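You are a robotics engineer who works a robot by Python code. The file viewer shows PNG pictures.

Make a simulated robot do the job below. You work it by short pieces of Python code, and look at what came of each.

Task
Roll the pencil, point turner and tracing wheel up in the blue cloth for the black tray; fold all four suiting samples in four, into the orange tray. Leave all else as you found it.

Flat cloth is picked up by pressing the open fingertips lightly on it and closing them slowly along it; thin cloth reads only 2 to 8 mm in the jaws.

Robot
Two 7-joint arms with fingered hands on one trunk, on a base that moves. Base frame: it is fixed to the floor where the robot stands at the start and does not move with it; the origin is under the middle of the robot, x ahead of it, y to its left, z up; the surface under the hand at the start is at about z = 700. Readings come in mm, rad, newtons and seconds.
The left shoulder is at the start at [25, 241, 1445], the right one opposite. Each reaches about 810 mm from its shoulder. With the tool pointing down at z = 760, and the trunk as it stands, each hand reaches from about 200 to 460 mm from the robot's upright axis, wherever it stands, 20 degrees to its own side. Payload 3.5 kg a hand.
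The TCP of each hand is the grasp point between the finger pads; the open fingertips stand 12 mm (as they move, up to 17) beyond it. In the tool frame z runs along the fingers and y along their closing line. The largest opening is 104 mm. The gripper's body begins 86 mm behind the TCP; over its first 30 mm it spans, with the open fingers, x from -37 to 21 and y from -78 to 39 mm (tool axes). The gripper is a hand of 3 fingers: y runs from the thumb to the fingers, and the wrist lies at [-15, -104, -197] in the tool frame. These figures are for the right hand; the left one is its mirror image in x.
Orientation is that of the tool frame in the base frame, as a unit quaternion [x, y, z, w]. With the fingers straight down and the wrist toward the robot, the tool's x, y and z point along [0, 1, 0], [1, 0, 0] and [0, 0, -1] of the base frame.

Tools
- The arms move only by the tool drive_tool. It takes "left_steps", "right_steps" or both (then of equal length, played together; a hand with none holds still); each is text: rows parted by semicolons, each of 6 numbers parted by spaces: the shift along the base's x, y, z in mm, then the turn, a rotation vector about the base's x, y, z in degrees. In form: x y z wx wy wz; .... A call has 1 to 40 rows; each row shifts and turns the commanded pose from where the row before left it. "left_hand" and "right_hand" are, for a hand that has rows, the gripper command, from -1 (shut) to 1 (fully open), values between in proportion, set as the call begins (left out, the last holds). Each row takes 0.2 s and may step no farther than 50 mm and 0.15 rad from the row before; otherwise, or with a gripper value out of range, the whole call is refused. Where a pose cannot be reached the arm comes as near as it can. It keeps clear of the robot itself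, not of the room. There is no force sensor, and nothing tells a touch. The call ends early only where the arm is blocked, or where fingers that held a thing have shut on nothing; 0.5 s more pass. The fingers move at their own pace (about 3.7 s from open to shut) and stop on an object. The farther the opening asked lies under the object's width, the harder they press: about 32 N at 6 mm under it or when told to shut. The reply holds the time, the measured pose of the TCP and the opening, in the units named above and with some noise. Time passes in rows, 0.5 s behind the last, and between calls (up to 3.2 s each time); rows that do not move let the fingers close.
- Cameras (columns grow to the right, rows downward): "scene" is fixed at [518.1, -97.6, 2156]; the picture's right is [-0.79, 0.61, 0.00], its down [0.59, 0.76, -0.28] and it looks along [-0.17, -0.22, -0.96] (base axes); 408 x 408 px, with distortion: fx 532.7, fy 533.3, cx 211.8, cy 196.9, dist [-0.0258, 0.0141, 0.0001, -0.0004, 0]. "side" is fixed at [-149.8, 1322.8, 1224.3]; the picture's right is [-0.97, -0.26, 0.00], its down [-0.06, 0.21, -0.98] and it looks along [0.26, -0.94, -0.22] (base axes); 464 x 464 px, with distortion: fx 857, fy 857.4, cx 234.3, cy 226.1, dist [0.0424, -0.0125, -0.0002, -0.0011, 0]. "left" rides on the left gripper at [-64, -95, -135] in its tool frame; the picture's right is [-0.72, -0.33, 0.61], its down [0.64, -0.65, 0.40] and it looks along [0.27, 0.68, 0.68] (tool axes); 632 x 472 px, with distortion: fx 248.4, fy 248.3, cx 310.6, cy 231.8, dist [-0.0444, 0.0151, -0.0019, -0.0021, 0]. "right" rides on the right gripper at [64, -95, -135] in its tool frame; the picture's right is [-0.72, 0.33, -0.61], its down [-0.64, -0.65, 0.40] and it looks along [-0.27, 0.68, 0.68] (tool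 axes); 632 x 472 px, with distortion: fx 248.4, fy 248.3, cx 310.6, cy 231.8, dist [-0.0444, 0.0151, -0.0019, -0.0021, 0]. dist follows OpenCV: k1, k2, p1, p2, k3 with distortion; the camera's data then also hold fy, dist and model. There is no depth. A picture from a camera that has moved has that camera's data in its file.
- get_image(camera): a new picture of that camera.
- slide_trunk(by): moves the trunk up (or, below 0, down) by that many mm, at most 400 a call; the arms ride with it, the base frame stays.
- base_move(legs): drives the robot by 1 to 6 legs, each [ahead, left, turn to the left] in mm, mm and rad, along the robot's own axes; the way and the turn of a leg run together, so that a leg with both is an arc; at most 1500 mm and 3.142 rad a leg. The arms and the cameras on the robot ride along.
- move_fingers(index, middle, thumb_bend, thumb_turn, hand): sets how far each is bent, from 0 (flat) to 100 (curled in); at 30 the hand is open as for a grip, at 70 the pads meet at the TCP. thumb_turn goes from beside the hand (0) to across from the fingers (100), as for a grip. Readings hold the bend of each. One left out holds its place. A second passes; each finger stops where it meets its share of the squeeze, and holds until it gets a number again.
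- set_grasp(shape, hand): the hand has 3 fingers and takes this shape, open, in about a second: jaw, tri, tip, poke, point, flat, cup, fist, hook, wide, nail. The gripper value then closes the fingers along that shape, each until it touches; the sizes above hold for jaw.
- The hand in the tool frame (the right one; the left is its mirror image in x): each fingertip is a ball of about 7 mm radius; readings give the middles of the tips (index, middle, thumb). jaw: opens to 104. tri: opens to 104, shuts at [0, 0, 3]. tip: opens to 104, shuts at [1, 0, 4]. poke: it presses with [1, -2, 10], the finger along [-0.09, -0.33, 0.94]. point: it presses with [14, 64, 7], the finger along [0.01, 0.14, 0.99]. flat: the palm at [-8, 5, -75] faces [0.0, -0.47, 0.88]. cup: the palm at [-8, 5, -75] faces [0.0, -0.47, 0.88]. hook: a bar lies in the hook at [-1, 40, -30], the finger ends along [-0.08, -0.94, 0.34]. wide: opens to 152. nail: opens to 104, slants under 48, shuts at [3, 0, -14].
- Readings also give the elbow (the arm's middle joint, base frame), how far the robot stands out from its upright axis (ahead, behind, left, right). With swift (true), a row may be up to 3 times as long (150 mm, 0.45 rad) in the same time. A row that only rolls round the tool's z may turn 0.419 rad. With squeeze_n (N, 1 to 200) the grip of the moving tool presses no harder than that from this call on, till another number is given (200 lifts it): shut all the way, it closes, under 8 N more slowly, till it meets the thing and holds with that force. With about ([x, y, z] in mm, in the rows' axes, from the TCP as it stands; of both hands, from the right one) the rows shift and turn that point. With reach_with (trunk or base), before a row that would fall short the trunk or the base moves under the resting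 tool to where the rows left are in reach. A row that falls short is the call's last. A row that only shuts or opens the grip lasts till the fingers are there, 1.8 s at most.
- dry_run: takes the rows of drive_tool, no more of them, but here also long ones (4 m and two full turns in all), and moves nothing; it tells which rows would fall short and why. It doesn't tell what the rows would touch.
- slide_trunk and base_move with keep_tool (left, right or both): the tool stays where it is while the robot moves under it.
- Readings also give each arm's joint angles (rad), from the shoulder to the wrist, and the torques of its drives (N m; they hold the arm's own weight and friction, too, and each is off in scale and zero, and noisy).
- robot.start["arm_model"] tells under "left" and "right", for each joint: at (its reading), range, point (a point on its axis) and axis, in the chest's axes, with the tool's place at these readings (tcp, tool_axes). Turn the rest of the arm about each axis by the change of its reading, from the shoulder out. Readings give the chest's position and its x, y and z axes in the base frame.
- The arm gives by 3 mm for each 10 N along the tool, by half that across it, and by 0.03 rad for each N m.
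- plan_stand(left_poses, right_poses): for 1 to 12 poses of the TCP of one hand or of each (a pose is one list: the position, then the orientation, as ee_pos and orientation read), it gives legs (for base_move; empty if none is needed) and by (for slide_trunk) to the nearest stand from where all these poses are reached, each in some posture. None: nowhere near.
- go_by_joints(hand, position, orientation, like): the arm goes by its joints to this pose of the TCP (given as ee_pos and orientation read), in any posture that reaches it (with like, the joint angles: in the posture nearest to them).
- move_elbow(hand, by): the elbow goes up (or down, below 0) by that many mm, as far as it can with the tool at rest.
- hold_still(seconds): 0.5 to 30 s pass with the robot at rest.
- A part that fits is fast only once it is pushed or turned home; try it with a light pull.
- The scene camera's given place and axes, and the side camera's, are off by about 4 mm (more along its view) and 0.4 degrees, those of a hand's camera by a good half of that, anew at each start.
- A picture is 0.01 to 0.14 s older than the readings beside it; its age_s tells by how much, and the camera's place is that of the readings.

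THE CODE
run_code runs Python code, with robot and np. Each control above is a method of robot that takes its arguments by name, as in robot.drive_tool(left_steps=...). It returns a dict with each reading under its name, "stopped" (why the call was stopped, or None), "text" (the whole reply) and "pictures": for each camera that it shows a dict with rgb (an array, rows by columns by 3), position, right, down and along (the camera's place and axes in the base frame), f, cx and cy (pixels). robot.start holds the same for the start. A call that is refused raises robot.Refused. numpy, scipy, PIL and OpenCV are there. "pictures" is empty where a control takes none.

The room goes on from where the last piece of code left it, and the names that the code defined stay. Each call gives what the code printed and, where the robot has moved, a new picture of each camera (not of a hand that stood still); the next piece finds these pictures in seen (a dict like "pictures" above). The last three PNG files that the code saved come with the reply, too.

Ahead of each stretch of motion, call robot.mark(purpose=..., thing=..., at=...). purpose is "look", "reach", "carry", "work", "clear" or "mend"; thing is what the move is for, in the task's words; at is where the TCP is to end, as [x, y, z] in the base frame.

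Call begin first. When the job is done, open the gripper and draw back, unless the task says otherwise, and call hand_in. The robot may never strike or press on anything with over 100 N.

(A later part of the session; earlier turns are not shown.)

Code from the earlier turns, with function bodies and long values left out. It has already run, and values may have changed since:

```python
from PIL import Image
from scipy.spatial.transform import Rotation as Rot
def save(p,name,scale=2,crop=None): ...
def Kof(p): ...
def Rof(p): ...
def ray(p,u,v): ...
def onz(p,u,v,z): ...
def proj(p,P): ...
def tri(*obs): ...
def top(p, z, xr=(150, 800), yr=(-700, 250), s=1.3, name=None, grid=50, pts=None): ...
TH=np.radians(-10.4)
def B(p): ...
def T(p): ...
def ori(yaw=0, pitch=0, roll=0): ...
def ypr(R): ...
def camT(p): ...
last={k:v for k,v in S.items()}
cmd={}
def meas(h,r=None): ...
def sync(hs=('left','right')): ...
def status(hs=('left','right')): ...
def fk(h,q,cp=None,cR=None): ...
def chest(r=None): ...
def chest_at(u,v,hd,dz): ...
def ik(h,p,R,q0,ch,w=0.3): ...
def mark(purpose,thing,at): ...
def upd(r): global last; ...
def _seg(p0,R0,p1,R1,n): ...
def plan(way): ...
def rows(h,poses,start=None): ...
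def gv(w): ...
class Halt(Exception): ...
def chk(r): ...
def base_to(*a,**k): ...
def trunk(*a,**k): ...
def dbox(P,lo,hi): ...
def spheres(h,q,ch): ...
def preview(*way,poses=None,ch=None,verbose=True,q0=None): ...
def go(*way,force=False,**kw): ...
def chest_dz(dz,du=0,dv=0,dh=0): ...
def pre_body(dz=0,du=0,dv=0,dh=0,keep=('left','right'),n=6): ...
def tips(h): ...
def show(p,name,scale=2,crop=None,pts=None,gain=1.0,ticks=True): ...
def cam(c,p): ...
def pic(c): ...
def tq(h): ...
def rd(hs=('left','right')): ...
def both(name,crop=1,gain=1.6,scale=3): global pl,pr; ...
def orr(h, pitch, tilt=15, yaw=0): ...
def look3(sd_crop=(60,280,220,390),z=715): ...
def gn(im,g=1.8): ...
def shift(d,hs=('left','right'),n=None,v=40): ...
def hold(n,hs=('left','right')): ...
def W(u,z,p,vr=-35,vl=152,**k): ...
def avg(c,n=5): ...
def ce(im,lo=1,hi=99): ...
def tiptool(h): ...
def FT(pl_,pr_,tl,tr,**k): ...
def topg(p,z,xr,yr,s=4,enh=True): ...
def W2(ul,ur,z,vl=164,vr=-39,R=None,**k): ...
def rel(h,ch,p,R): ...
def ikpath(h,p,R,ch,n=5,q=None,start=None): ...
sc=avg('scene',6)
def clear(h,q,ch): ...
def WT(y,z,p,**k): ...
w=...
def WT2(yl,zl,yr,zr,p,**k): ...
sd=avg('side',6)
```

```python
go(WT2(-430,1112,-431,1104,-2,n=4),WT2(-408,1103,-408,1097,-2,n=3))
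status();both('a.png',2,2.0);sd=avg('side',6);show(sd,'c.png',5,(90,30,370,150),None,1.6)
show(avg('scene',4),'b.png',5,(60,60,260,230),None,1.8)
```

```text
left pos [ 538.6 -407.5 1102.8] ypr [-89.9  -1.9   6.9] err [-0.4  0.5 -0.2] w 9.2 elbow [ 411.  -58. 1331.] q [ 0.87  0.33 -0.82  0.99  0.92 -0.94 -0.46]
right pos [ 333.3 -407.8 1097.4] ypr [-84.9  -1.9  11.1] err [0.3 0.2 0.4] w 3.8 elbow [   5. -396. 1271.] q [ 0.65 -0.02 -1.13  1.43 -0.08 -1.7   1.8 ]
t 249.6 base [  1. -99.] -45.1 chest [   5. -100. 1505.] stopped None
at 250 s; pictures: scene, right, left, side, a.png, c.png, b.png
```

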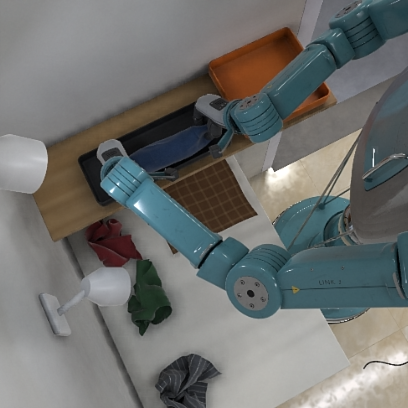

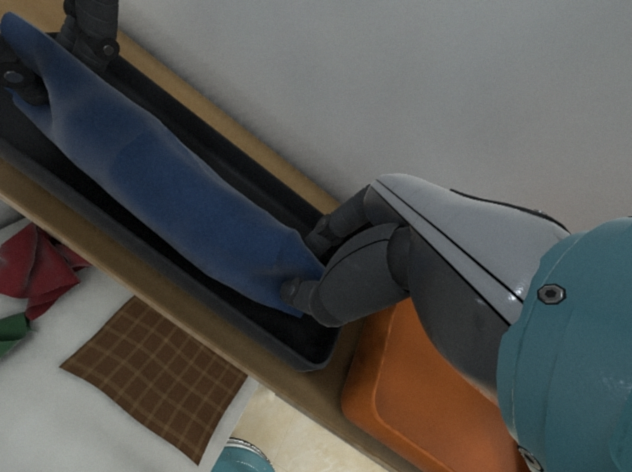

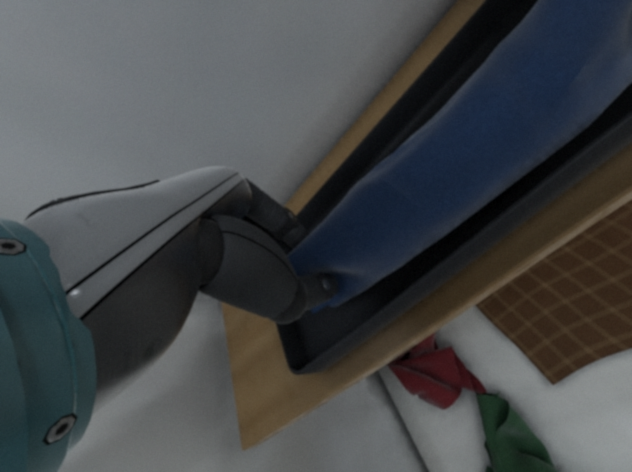

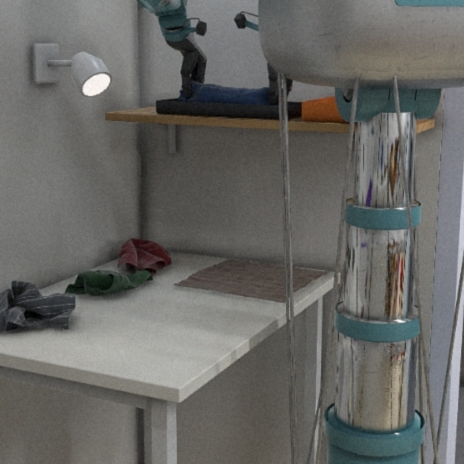

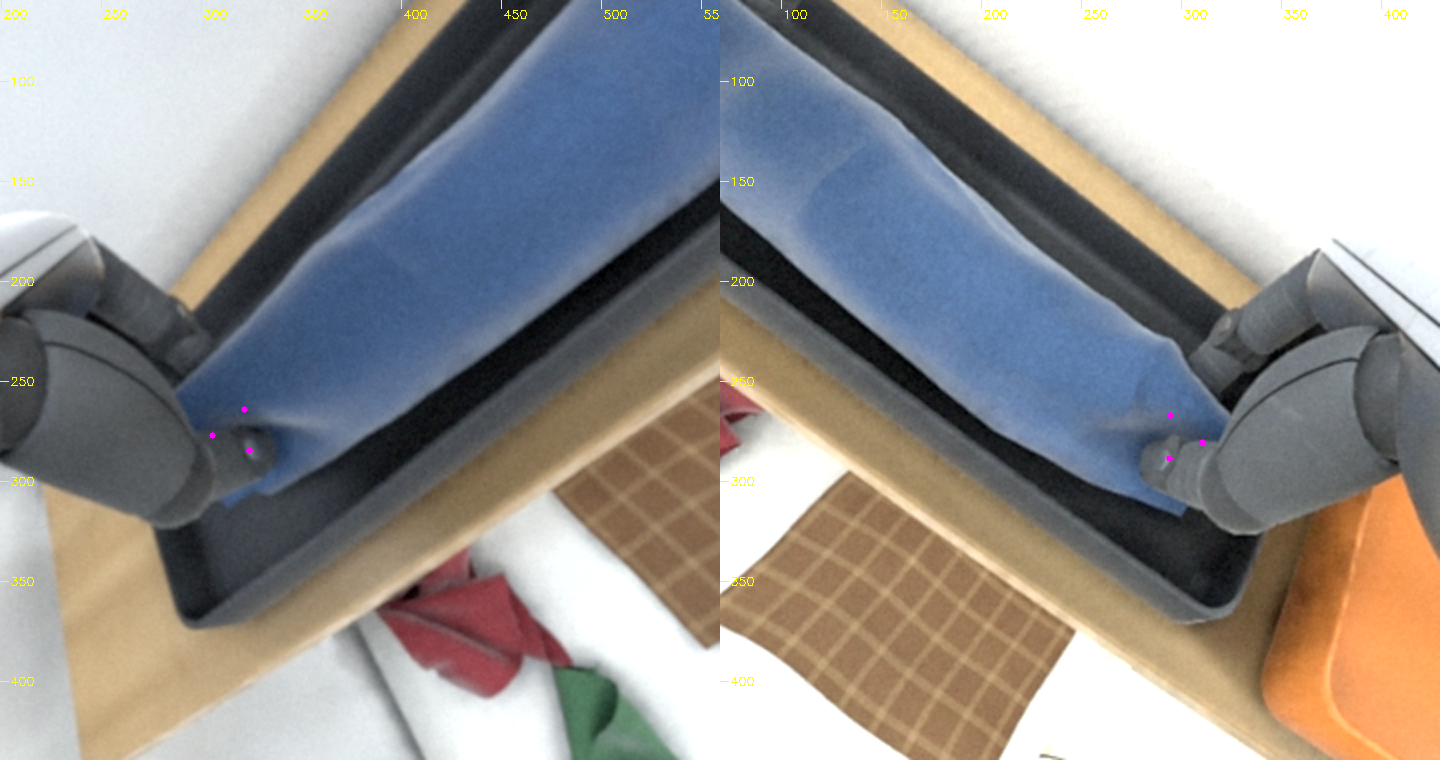

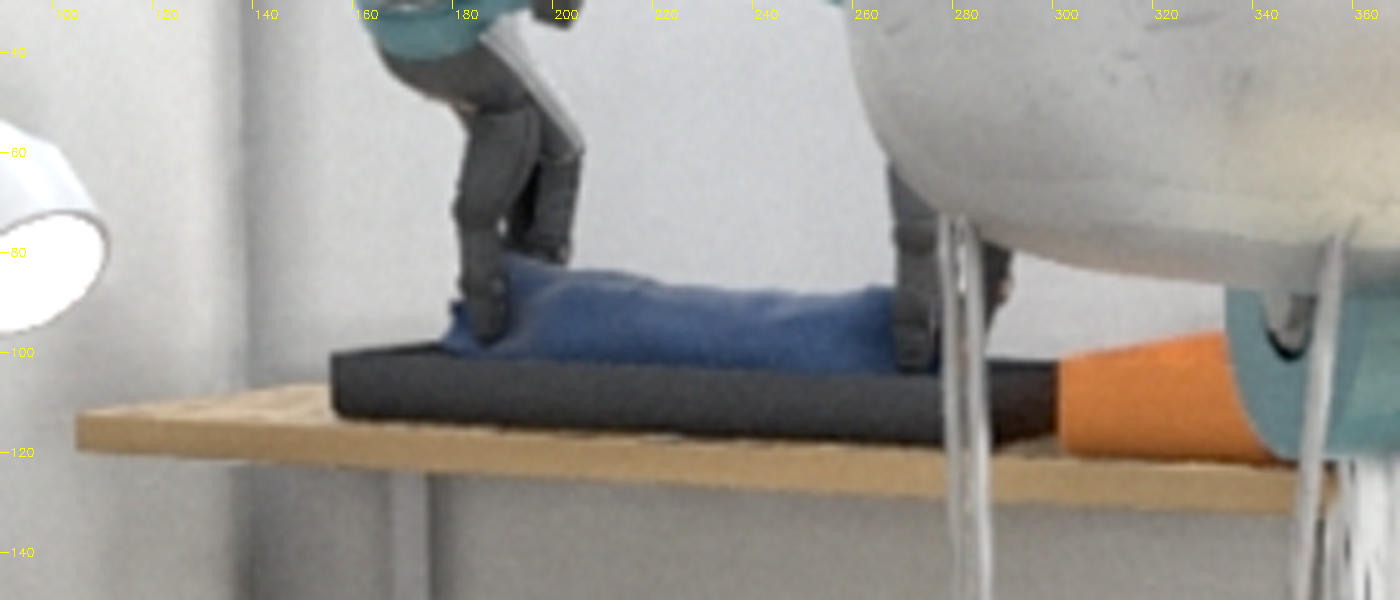

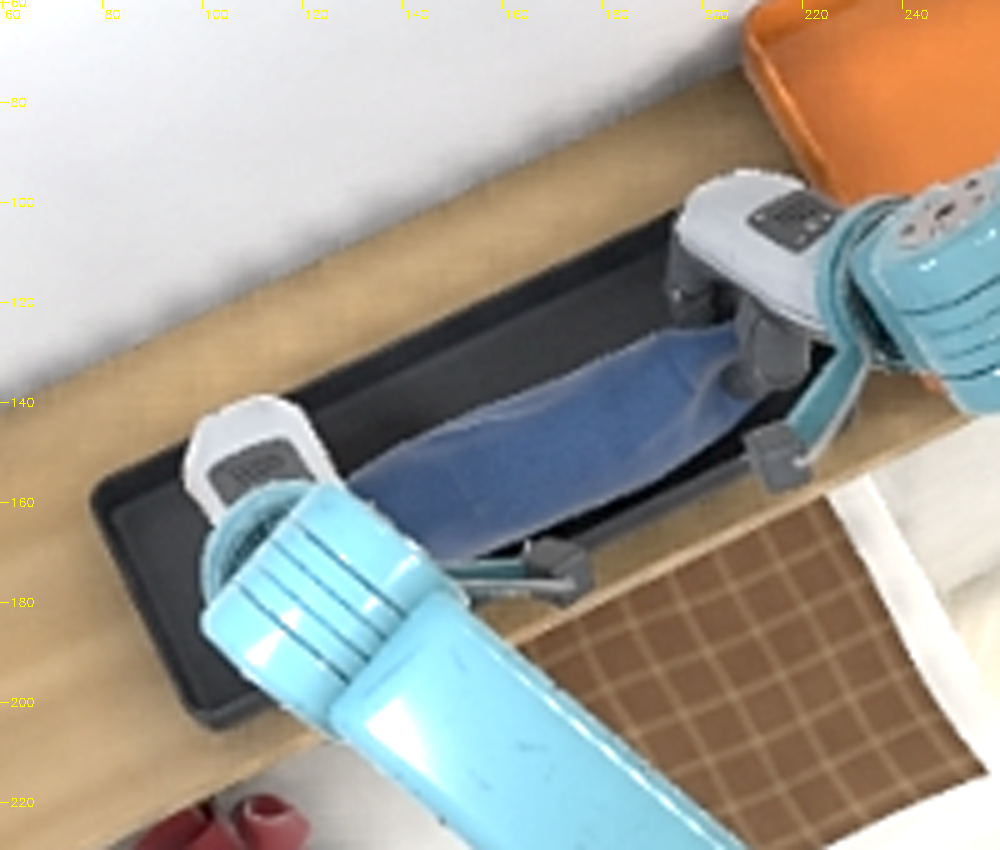

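```python
go(WT2(-408,1088,-408,1086,0,n=3),WT2(-410,1080,-410,1080,0,n=2))
status()
mark('clear','blue cloth roll',(333,-420,1160))
go(WT2(-424,1080,-424,1080,0,n=7),L=42,R=42)
status();both('a.png',2,2.0)
show(avg('scene',4),'b.png',5,(60,60,260,230),None,1.8)
```

```text
left pos [ 538.3 -409.8 1080.9] ypr [-89.9   0.    7.3] err [-0.7  0.2  0.9] w 9.2 elbow [ 403.  -59. 1323.] q [ 0.84  0.31 -0.81  0.93  0.93 -0.85 -0.52]
right pos [ 333.1 -409.6 1080.7] ypr [-85.    0.   11.1] err [0.1 0.4 0.7] w 3.8 elbow [   4. -391. 1267.] q [ 0.63 -0.03 -1.15  1.38 -0.12 -1.66  1.83]
t 251.0 base [  1. -99.] -45.1 chest [   5. -100. 1505.] stopped None
left pos [ 538.4 -424.  1079.7] ypr [-89.8   0.    7.3] err [-0.6  0.  -0.3] w 40.8 elbow [ 399.  -77. 1329.] q [ 0.88  0.25 -0.81  0.83  0.94 -0.83 -0.55]
right pos [ 333.1 -424.1 1080. ] ypr [-85.   -0.1  11. ] err [ 0.1 -0.1  0. ] w 42.1 elbow [   2. -397. 1269.] q [ 0.64 -0.01 -1.13  1.37 -0.1  -1.63  1.81]
t 252.9 base [  1. -99.] -45.1 chest [   5. -100. 1505.] stopped None
at 253 s; pictures: scene, right, left, side, a.png, b.png
```

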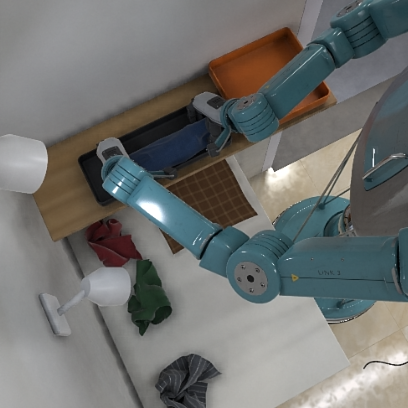

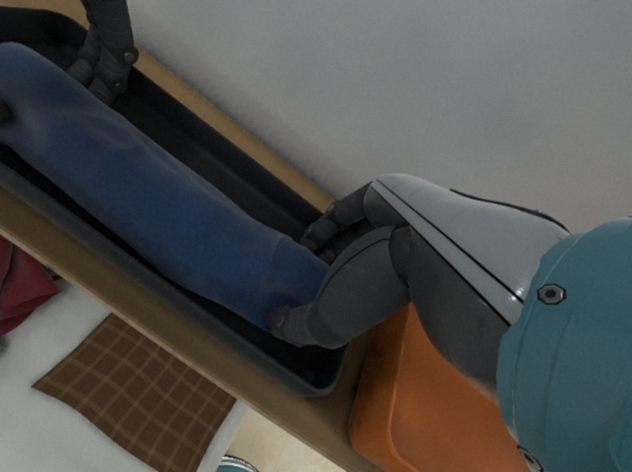

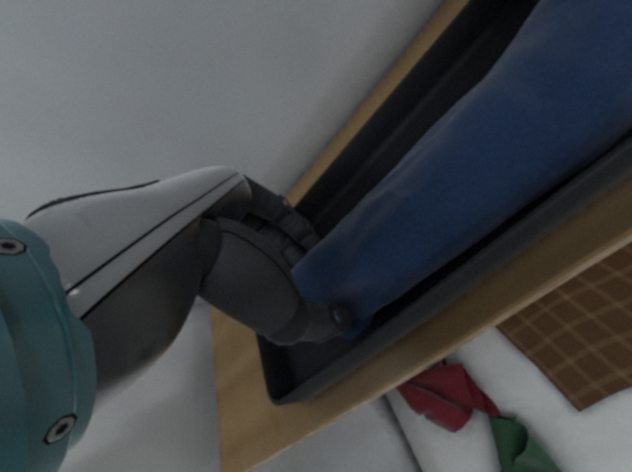

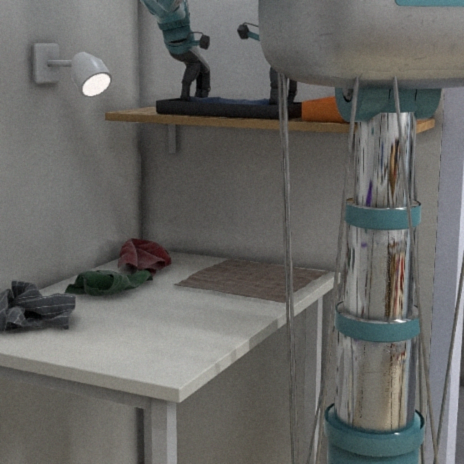

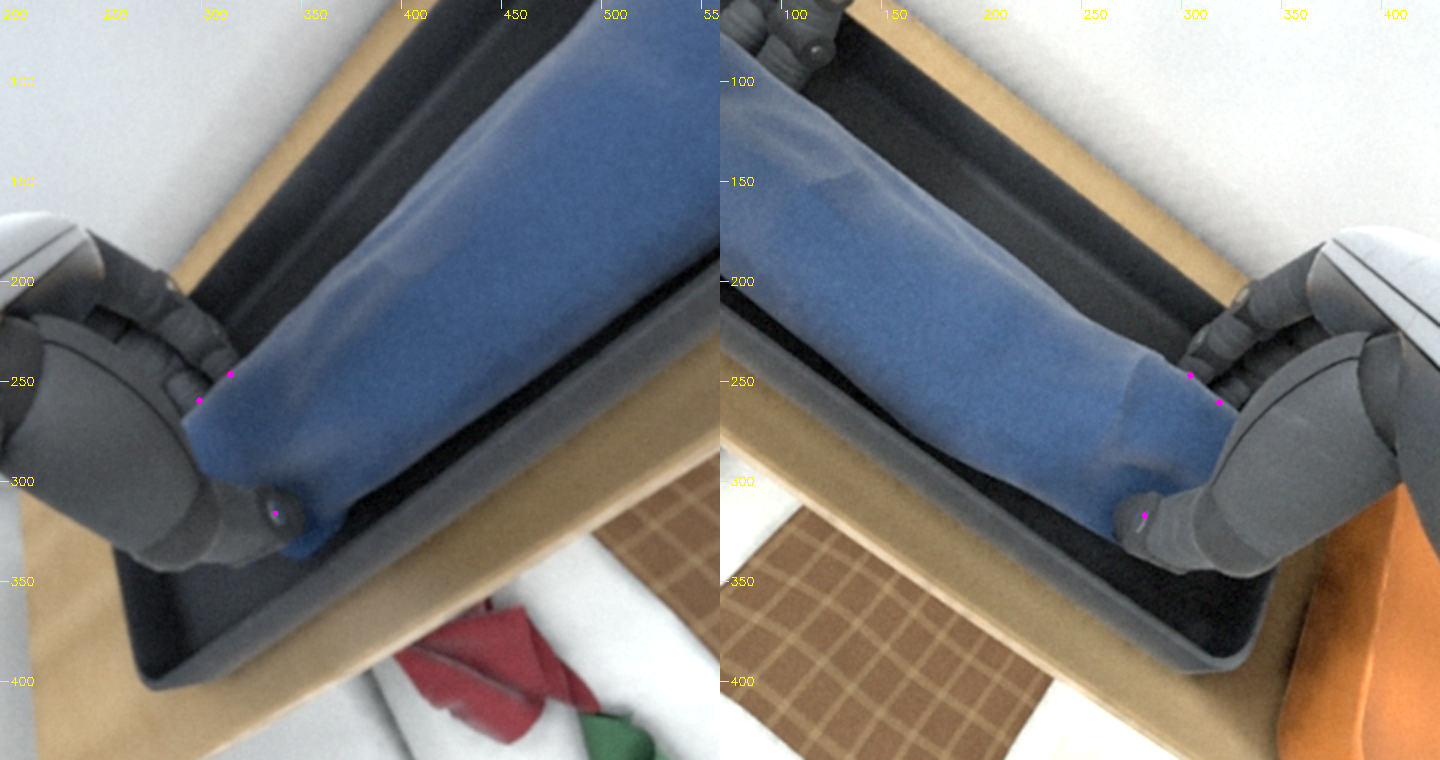

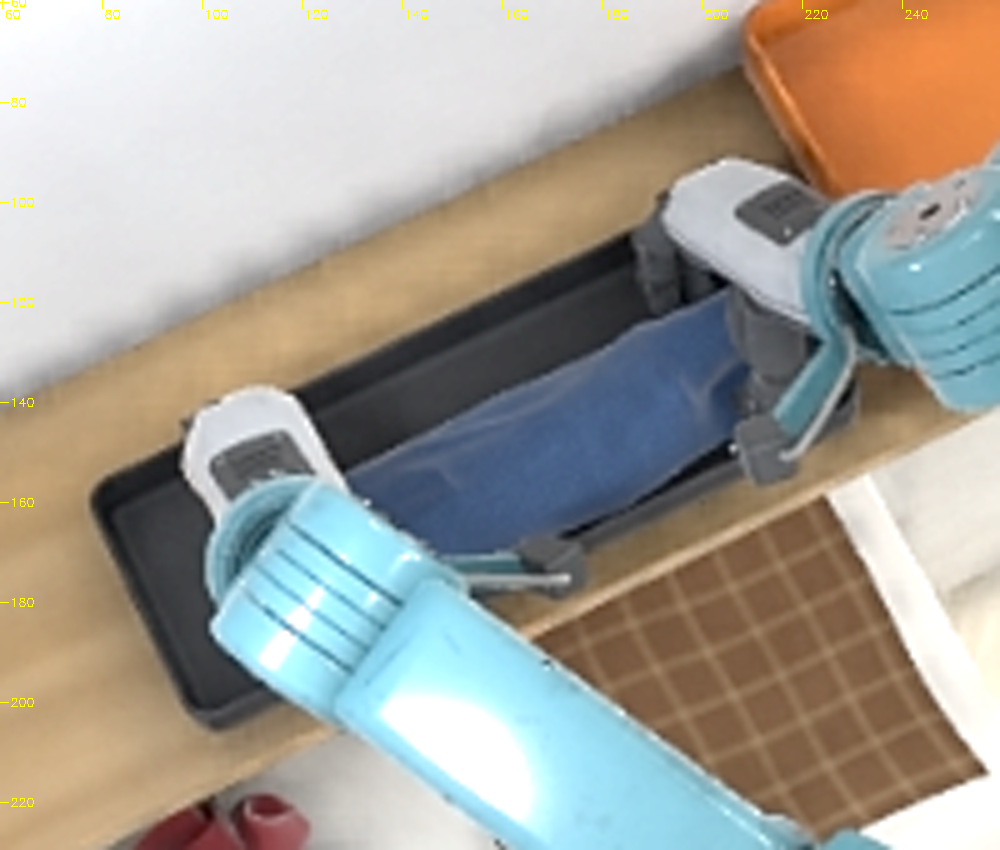

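```python
status()
go(WT2(-430,1081,-430,1081,0,n=2),WT2(-429,1100,-429,1100,0,n=3),WT2(-425,1150,-425,1150,3,n=3),L=54,R=54)
status();both('a.png',2,2.0)
show(avg('scene',4),'b.png',5,(60,60,260,230),None,1.8)
```

```text
left pos [ 538.4 -424.  1079.7] ypr [-89.8   0.    7.3] err [-0.6  0.  -0.3] w 40.8 elbow [ 399.  -77. 1329.] q [ 0.88  0.25 -0.81  0.83  0.94 -0.83 -0.55]
right pos [ 333.1 -424.1 1080. ] ypr [-85.   -0.1  11. ] err [ 0.1 -0.1  0. ] w 42.1 elbow [   2. -397. 1269.] q [ 0.64 -0.01 -1.13  1.37 -0.1  -1.63  1.81]
t 252.9 base [  1. -99.] -45.1 chest [   5. -100. 1505.] stopped None
left pos [ 538.5 -424.4 1149.7] ypr [-89.8   3.1   7.1] err [-0.5  0.6 -0.3] w 51.8 elbow [ 418.  -54. 1337.] q [ 0.89  0.35 -0.78  1.1   0.92 -0.96 -0.41]
right pos [ 332.6 -425.1 1150.2] ypr [-85.    2.9  11.1] err [-0.4 -0.1  0.2] w 51.6 elbow [  12. -410. 1283.] q [ 0.71 -0.   -1.12  1.54 -0.1  -1.83  1.75]
t 254.9 base [  1. -99.] -45.1 chest [   5. -100. 1505.] stopped None
at 255 s; pictures: scene, right, left, side, a.png, b.png
```

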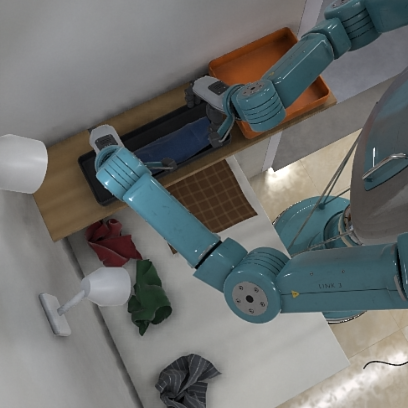

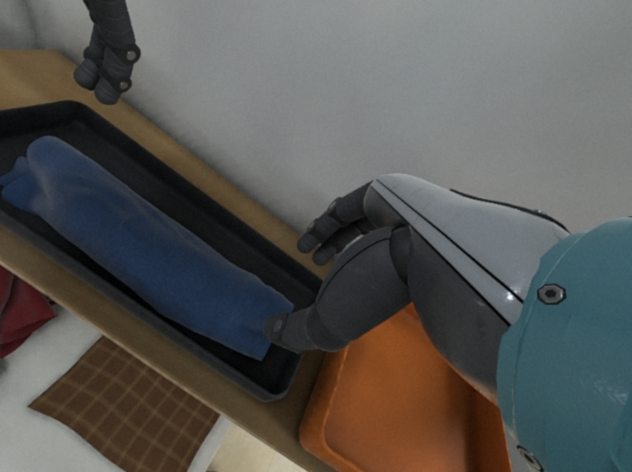

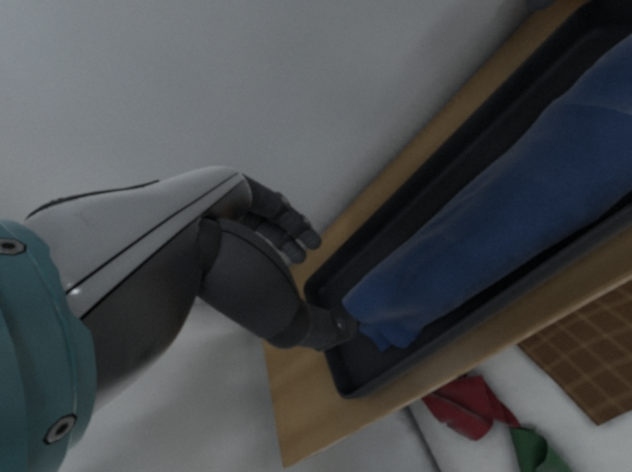

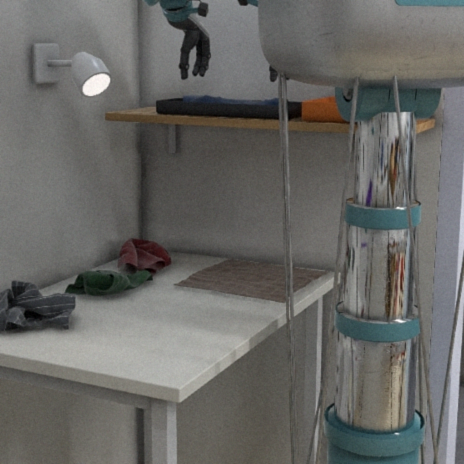

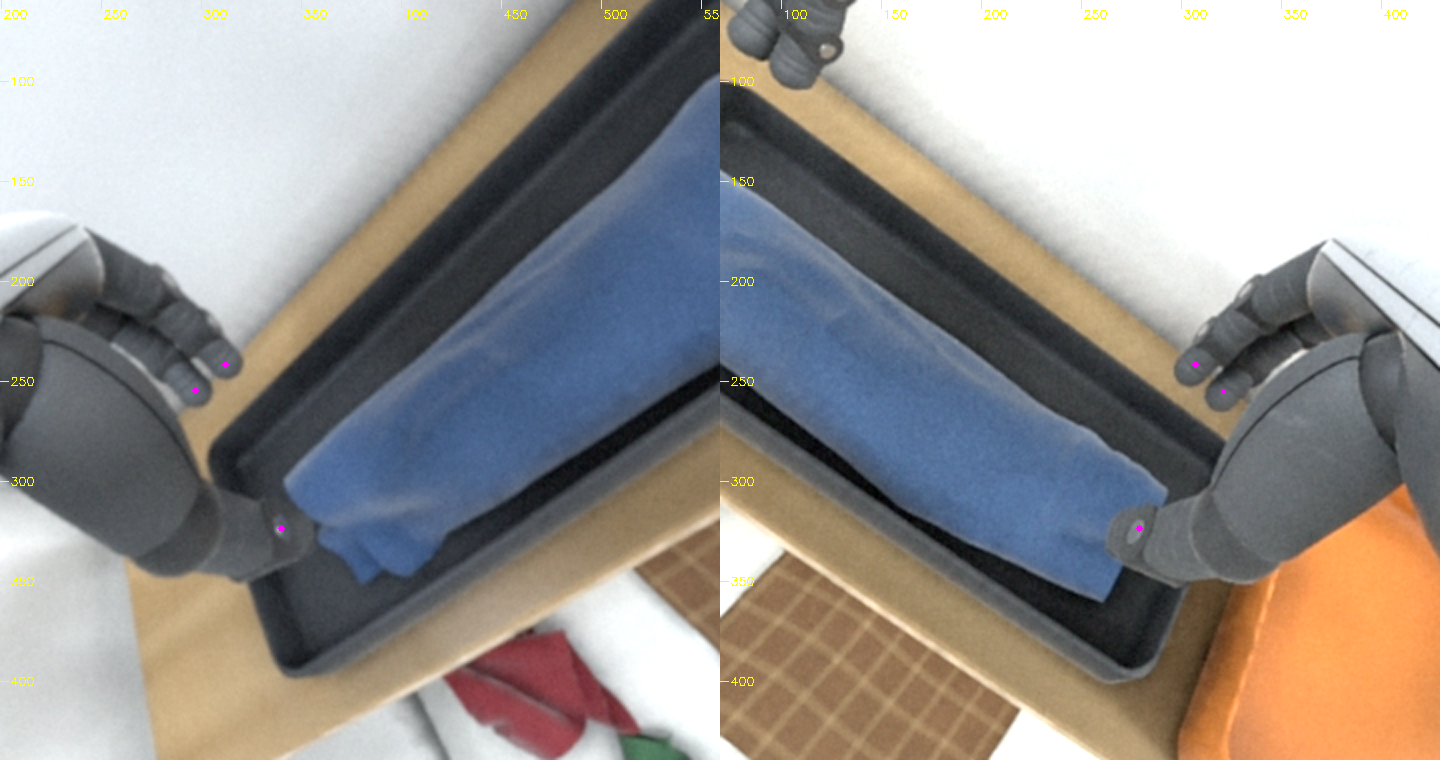

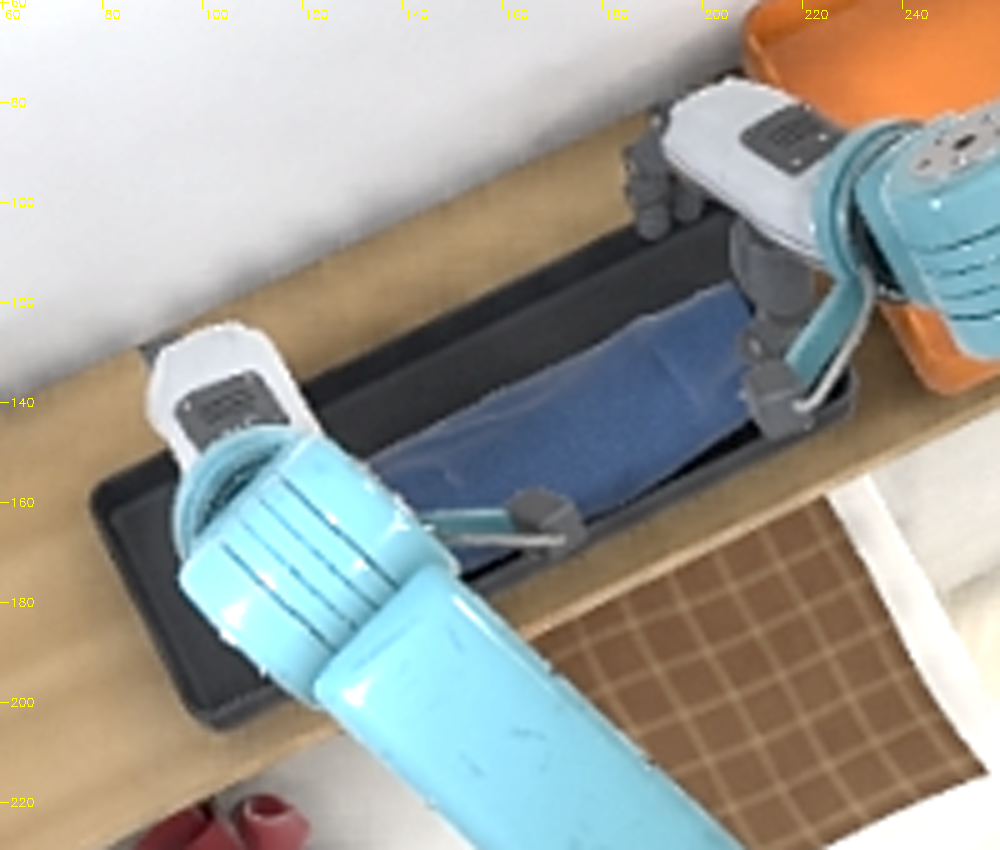

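```python
pr=avg('right',5);pl=avg('left',5)
print([onz(sc,*p,701).round(1) for p in [(173.2,253),(256.7,213.8)]])
Image.fromarray(np.hstack([topg(sc,701,(200,760),(-560,200),1.4,1.4)])).save('a.png')
print(onz(pr,29,406,701).round(1),onz(pl,601,425,701).round(1))
def chest_m(u,v,hd,z):
    k=max(0,(1445-z)/178.)
    R=(Rot.from_euler('z',hd,degrees=True)*Rot.from_euler('y',4.8*k,degrees=True)).as_matrix()
    return np.array([u,v,z])+Rot.from_euler('z',hd,degrees=True).apply([5+25*k,0,0]),R
qn={'left':np.array([0.45,0.28,-1.0,1.45,-0.14,-1.1,1.1]),'right':np.array([0.3,0.25,-0.7,1.45,-0.05,-1.0,0.76])}
def ikq(h,p,R,ch,q=None,n=4):
    q=qn[h] if q is None else q
    t,Rt,_=fk(h,q,*ch);return ikpath(h,p,R,ch,n,q,rel(h,ch,t,Rot.from_matrix(Rt)))
def evals(h,p,R,ch,q=None):
    q,e,pts,m=ikq(h,p,R,ch,q);return f'{h[0]} e{e:.0f} ext{np.linalg.norm(pts[5]-pts[1]):.0f} m{m.min():.2f}@{m.argmin()} c{clear(h,q,ch)} el{pts[3].round()}'
for st in [(-5,-40,-45,1230),(-5,-10,-45,1200),(-5,0,-50,1200),(-5,20,-50,1180),(-5,-20,-40,1200),(-20,-30,-50,1200)]:
    ch=chest_m(*st);print(st,evals('left',[483,-303,712],ori(-90,0),ch),'|',evals('right',[268,-303,712],ori(-90,0),ch))
```

```text
[array([ 502.2, -282.6,  701. ]), array([ 244. , -274.5,  701. ])]
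[ 504.2 -275.7  701. ] [ 501.2 -272.7  701. ]
(-5, -40, -45, 1230) l e0 ext522 m0.91@1 c(69, 'table', 14) el[ 423.   46. 1024.] | r e0 ext505 m0.27@5 c(37, 'shelf', 5) el[  -6. -292.  958.]
(-5, -10, -45, 1200) l e0 ext518 m0.84@1 c(69, 'table', 14) el[417.  57. 988.] | r e0 ext482 m0.21@5 c(67, 'shelf', 4) el[ -15. -277.  924.]
(-5, 0, -50, 1200) l e0 ext507 m0.93@1 c(69, 'table', 14) el[429.  61. 986.] | r e0 ext496 m0.24@5 c(49, 'shelf', 5) el[  -9. -290.  946.]
(-5, 20, -50, 1180) l e0 ext506 m0.89@1 c(69, 'table', 14) el[429.  66. 968.] | r e0 ext484 m0.20@5 c(69, 'table', 14) el[ -14. -280.  925.]
(-5, -20, -40, 1200) l e0 ext530 m0.73@1 c(69, 'table', 14) el[400.  52. 987.] | r e0 ext469 m0.23@5 c(69, 'table', 14) el[ -21. -255.  910.]
(-20, -30, -50, 1200) l e0 ext498 m1.01@1 c(69, 'table', 14) el[421.  58. 989.] | r e0 ext510 m0.23@5 c(21, 'shelf', 5) el[   3. -314.  961.]
at 255 s; pictures: a.png
```

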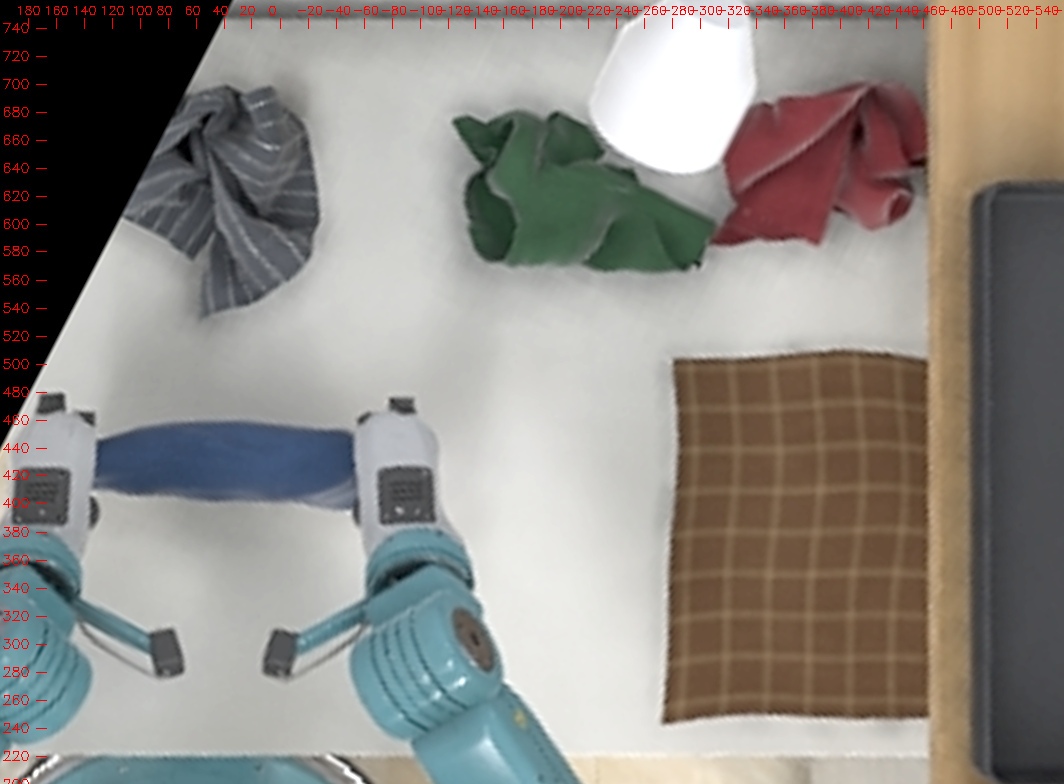

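```python
w=[dict(left=([520,-385,1165],orr('left',5,-5,-88)),right=([320,-395,1165],orr('right',5,11,-80)),v=30),dict(left=([492,-335,1160],orr('left',6,-3,-84)),right=([288,-355,1160],orr('right',6,11,-75)),v=30)]
preview(*w)
mark('reach','brown suiting sample',(268,-303,712))
go(*w,L=44,R=44)
status()
for h in('left','right'):
    q=np.array(last[h+'_joint angles'])
    for z in (1505,1400,1300,1200):
        ch=chest_m(-10,15,-42,z);ch=(ch[0],chest_at(0,0,-42,0)[1]);print(h,z,clear(h,q,ch),fk(h,q,*ch)[0].round(),fk(h,q,*ch)[2][3].round())
```

```text
left 4 rows; clearance (86, 'lamp', 12, 2) ik err 0.0 end elbow [ 431.   63. 1322.] q [ 0.66  0.69 -0.78  1.69  0.87 -0.97 -0.01] ext 428
right 4 rows; clearance (74, 'rwall', 5, 0) ik err 0.0 end elbow [ -20. -392. 1255.] q [ 0.57  0.03 -1.23  1.85 -0.25 -1.94  1.66] ext 395
left pos [ 490.8 -334.4 1159.9] ypr [-83.9   6.2   3.2] err [-1.2  0.6 -0.1] w 44.0 elbow [ 422.   61. 1311.] q [ 0.6   0.65 -0.7   1.7   0.84 -1.   -0.04]
right pos [ 287.7 -355.1 1160.1] ypr [-75.1   6.4  11. ] err [-0.3 -0.1  0.1] w 43.2 elbow [ -14. -405. 1265.] q [ 0.63  0.05 -1.29  1.85 -0.18 -1.96  1.74]
t 256.2 base [  1. -99.] -45.1 chest [   5. -100. 1506.] stopped None
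left 1505 (76, 'lamp', 14) [ 493. -197. 1162.] [ 401.  195. 1311.]
left 1400 (55, 'lamp', 12) [ 498. -201. 1057.] [ 406.  191. 1206.]
left 1300 (43, 'lamp', 12) [ 509. -211.  957.] [ 416.  182. 1106.]
left 1200 (56, 'lamp', 11) [ 519. -220.  857.] [ 427.  172. 1006.]
right 1505 (110, 'otray', 5) [ 292. -228. 1161.] [  -8. -295. 1265.]
right 1400 (21, 'otray', 5) [ 296. -232. 1056.] [  -3. -299. 1160.]
right 1300 (-23, 'shelf', 5) [ 307. -242.  956.] [   8. -309. 1060.]
right 1200 (17, 'shelf', 5) [ 317. -251.  856.] [  18. -318.  960.]
at 256 s; pictures: scene, right, left, side
```

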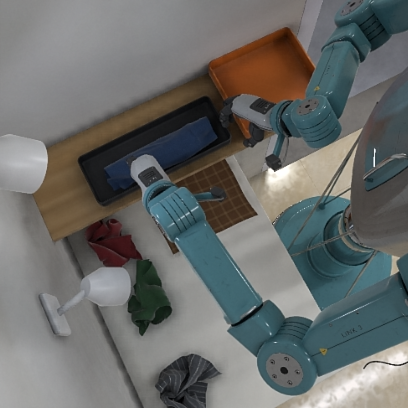

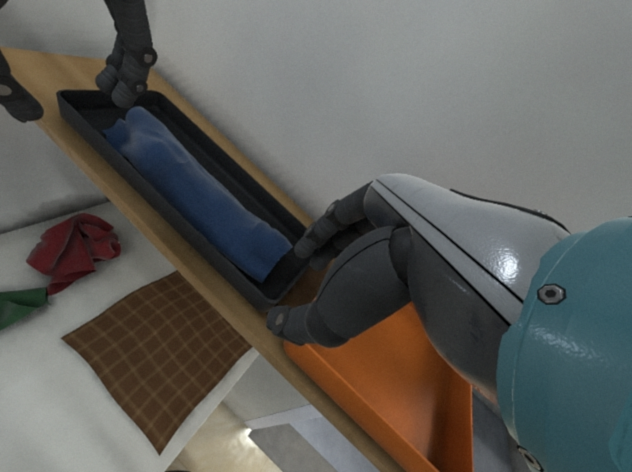

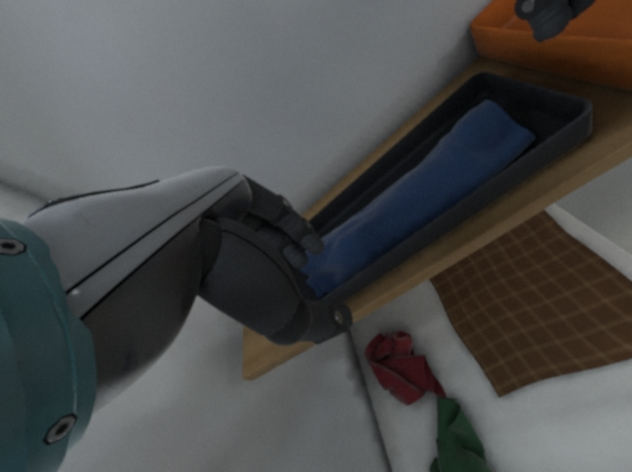

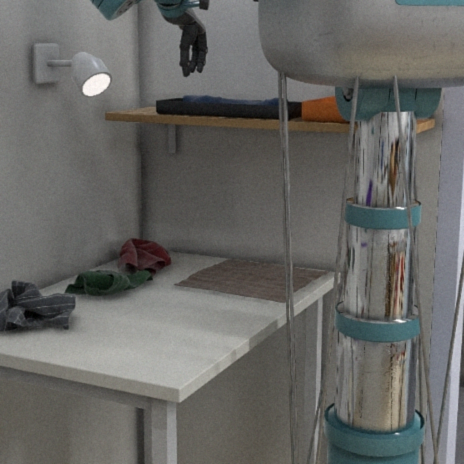

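```python
base_to(-10,20,-40)
status()
w=[dict(left=([465,-170,1110],orr('left',4,0,-80)),right=([315,-215,1100],orr('right',6,4,-45)),v=30)]
w=[dict(left=([480,-120,1110],orr('left',4,0,-72)),right=([300,-222,1100],orr('right',6,4,-45)),v=30)]
preview(*w)
go(*w)
status()
def pre_trunk(z1,hs=('left','right')):
    b=last['robot x, y, heading'];uv=T([b[0],b[1],0])[:2];hd=np.degrees(b[2]-TH);z0=chest()[0][2]
    for h in hs:
        q=np.array(last[h+'_joint angles']);p,R=cmd[h];o=[]
        for z in np.linspace(z0,z1,7)[1:]:
            ch=chest_m(*uv,hd,z);q,e,pts=ik(h,p+[0,0,z-z0],R,q,ch);o.append((round(z),clear(h,q,ch),pts[3].round().tolist()))
        print(h,min(o,key=lambda a:a[1][0]),o[-1])
pre_trunk(1200)
```

```text
left pos [ 501.6 -170.6 1159.9] ypr [-78.7   6.2   3.2] err [0. 0. 0.] w 44.3 elbow [ 397.  216. 1311.] q [ 0.61  0.65 -0.7   1.7   0.84 -1.01 -0.04]
right pos [ 301.4 -209.  1160.4] ypr [-70.    6.3  10.9] err [0. 0. 0.] w 44.0 elbow [   5. -287. 1265.] q [ 0.63  0.05 -1.28  1.84 -0.18 -1.96  1.74]
t 257.8 base [-7. 19.] -40.2 chest [  -4.   21. 1506.] stopped None
left 4 rows; clearance (66, 'lamp', 14, 0) ik err 0.0 end elbow [ 385.  267. 1309.] q [ 0.46  0.78 -0.75  1.8   0.76 -0.89  0.16] ext 407
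right 4 rows; clearance (107, 'otray', 5, 1) ik err 0.0 end elbow [ -33. -320. 1263.] q [ 0.61  0.22 -1.33  1.82 -0.09 -1.57  1.44] ext 402
left pos [ 480.2 -120.7 1109.5] ypr [-72.1   4.    0.1] err [ 0.2 -0.7 -0.5] w 44.3 elbow [ 374.  263. 1297.] q [ 0.4   0.74 -0.66  1.8   0.74 -0.94  0.1 ]
right pos [ 299.9 -222.6 1100. ] ypr [-45.1   5.8   3.9] err [-0.1 -0.6  0. ] w 44.0 elbow [ -26. -330. 1271.] q [ 0.66  0.23 -1.39  1.82 -0.05 -1.58  1.5 ]
t 259.2 base [-6. 19.] -40.2 chest [  -3.   19. 1505.] stopped None
left (1454, (75, 'lamp', 14), [376.0, 264.0, 1248.0]) (1200, (160, 'lamp', 11), [392.0, 269.0, 994.0])
right (1302, (-20, 'shelf', 5), [-19.0, -337.0, 1057.0]) (1200, (28, 'shelf', 4), [-15.0, -341.0, 948.0])
at 259 s; pictures: scene, right, left, side
```

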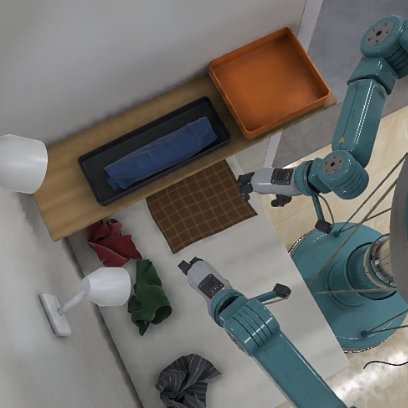

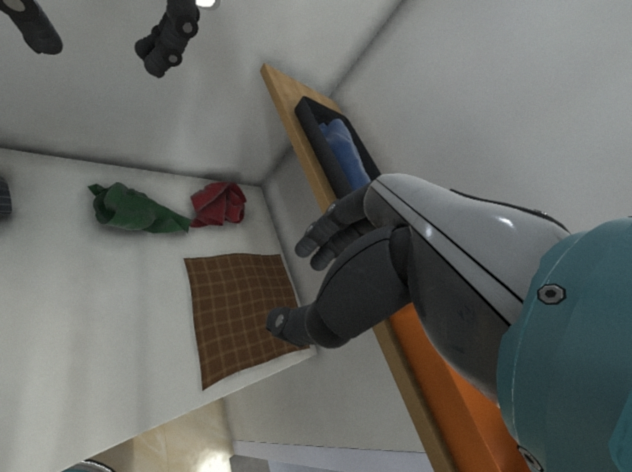

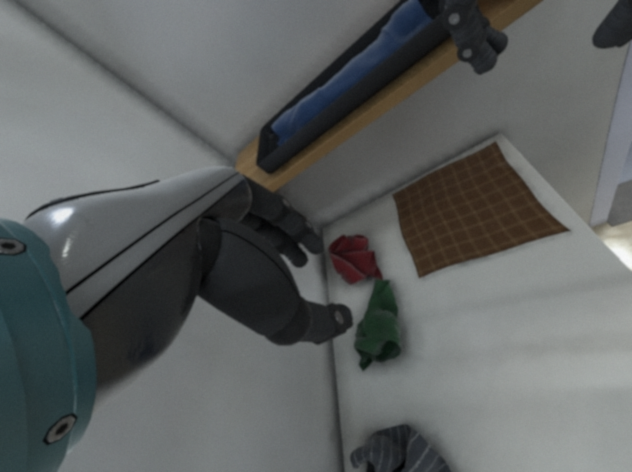

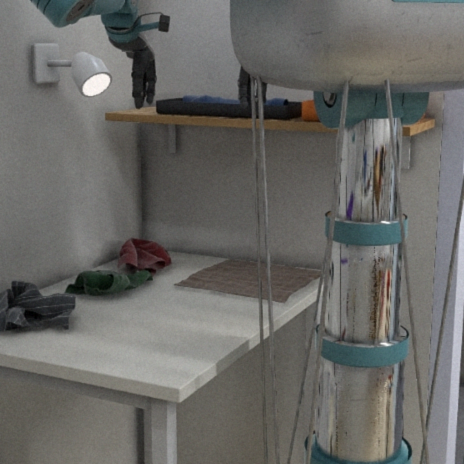

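```python
r=upd(robot.move_elbow(hand='right',by=-70));print(r['text'][:200]);status(['right']);pre_trunk(1200)
```

```text
t: 260.5
left_ee_pos: [450.1, -205.8, 1109.5]
left_orientation: [0.997, 0.065, 0.003, 0.035]
left_width: 44.3
left_shape: jaw
left_bend: [53.0, 53.0, 53.0, 100.0]
left_fingertips: [[-5.9, 29.5, 4.7], 
right pos [ 300.2 -222.7 1099.9] ypr [-45.1   5.8   3.9] err [ 0.2 -0.7 -0.1] w 44.0 elbow [ -69. -226. 1216.] q [ 0.24  0.04 -0.92  1.82 -0.38 -1.47  1.01]
t 260.5 base [-6. 19.] -40.2 chest [  -3.   19. 1506.] stopped None
left (1455, (75, 'lamp', 14), [376.0, 264.0, 1248.0]) (1200, (160, 'lamp', 11), [392.0, 269.0, 994.0])
right (1353, (85, 'shelf', 5), [-68.0, -230.0, 1059.0]) (1200, (117, 'shelf', 3), [-66.0, -232.0, 900.0])
at 260 s; pictures: scene, side
```

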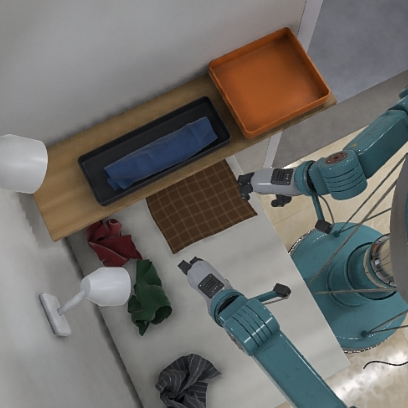

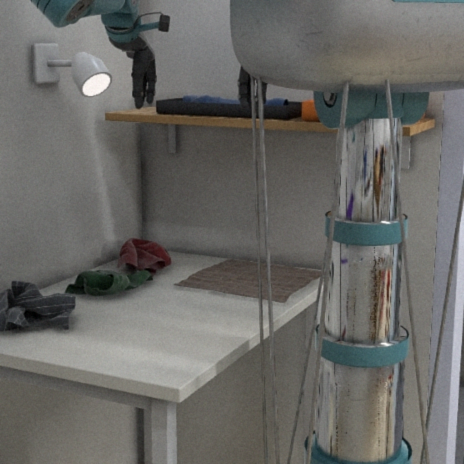

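```python
trunk(-305)
status()
w=[dict(left=([488,-235,785],ori(-84,2)),right=([280,-275,775],ori(-60,2)),v=35),dict(left=([486,-308,742],ori(-90,0)),right=([268,-306,742],ori(-70,0)),v=28)]
preview(*w)
go(*w)
status();print(last['chest axes'])
pl=avg('left',4);pr=avg('right',4)
Image.fromarray(np.hstack([topg(p,701,(220,540),(-400,-220),3,1.8) for p in (pl,pr)])).save('a.png')
```

```text
left pos [ 480.4 -120.7  805.4] ypr [-72.1   4.    0.1] err [0. 0. 0.] w 44.3 elbow [390. 268. 986.] q [ 0.37  0.79 -0.58  1.98  0.68 -0.97  0.17]
right pos [ 299.9 -222.7  795.2] ypr [-45.1   5.9   3.9] err [0. 0. 0.] w 44.0 elbow [ -64. -233.  899.] q [ 0.25  0.05 -0.96  1.94 -0.49 -1.52  1.  ]
t 264.8 base [-6. 19.] -40.2 chest [  31.  -10. 1201.] stopped None
left 8 rows; clearance (99, 'lamp', 11, 3) ik err 0.0 end elbow [ 429.   50. 1032.] q [ 1.09  0.3  -1.33  0.98  1.23 -0.65 -0.29] ext 539
right 8 rows; clearance (99, 'table', 14, 7) ik err 0.0 end elbow [ -58. -230.  900.] q [ 0.24  0.02 -0.75  1.75 -0.53 -1.6   1.2 ] ext 417
left pos [ 485.6 -308.9  740.9] ypr [-89.9  -0.2  -0.2] err [-0.4 -0.9 -1.1] w 44.3 elbow [392.  47. 993.] q [ 0.89  0.19 -0.84  0.97  0.93 -0.86 -0.46]
right pos [ 268.6 -306.   741.6] ypr [-69.8  -0.1  -0.1] err [ 0.6 -0.  -0.4] w 44.0 elbow [ -58. -226.  900.] q [ 0.23  0.   -0.74  1.74 -0.54 -1.6   1.19]
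t 266.8 base [-6. 19.] -40.2 chest [  31.  -10. 1200.] stopped None
[[0.631, -0.7645, -0.1317], [0.7712, 0.6366, -0.0001], [0.0839, -0.1015, 0.9913]]
at 267 s; pictures: scene, right, left, side, a.png
```

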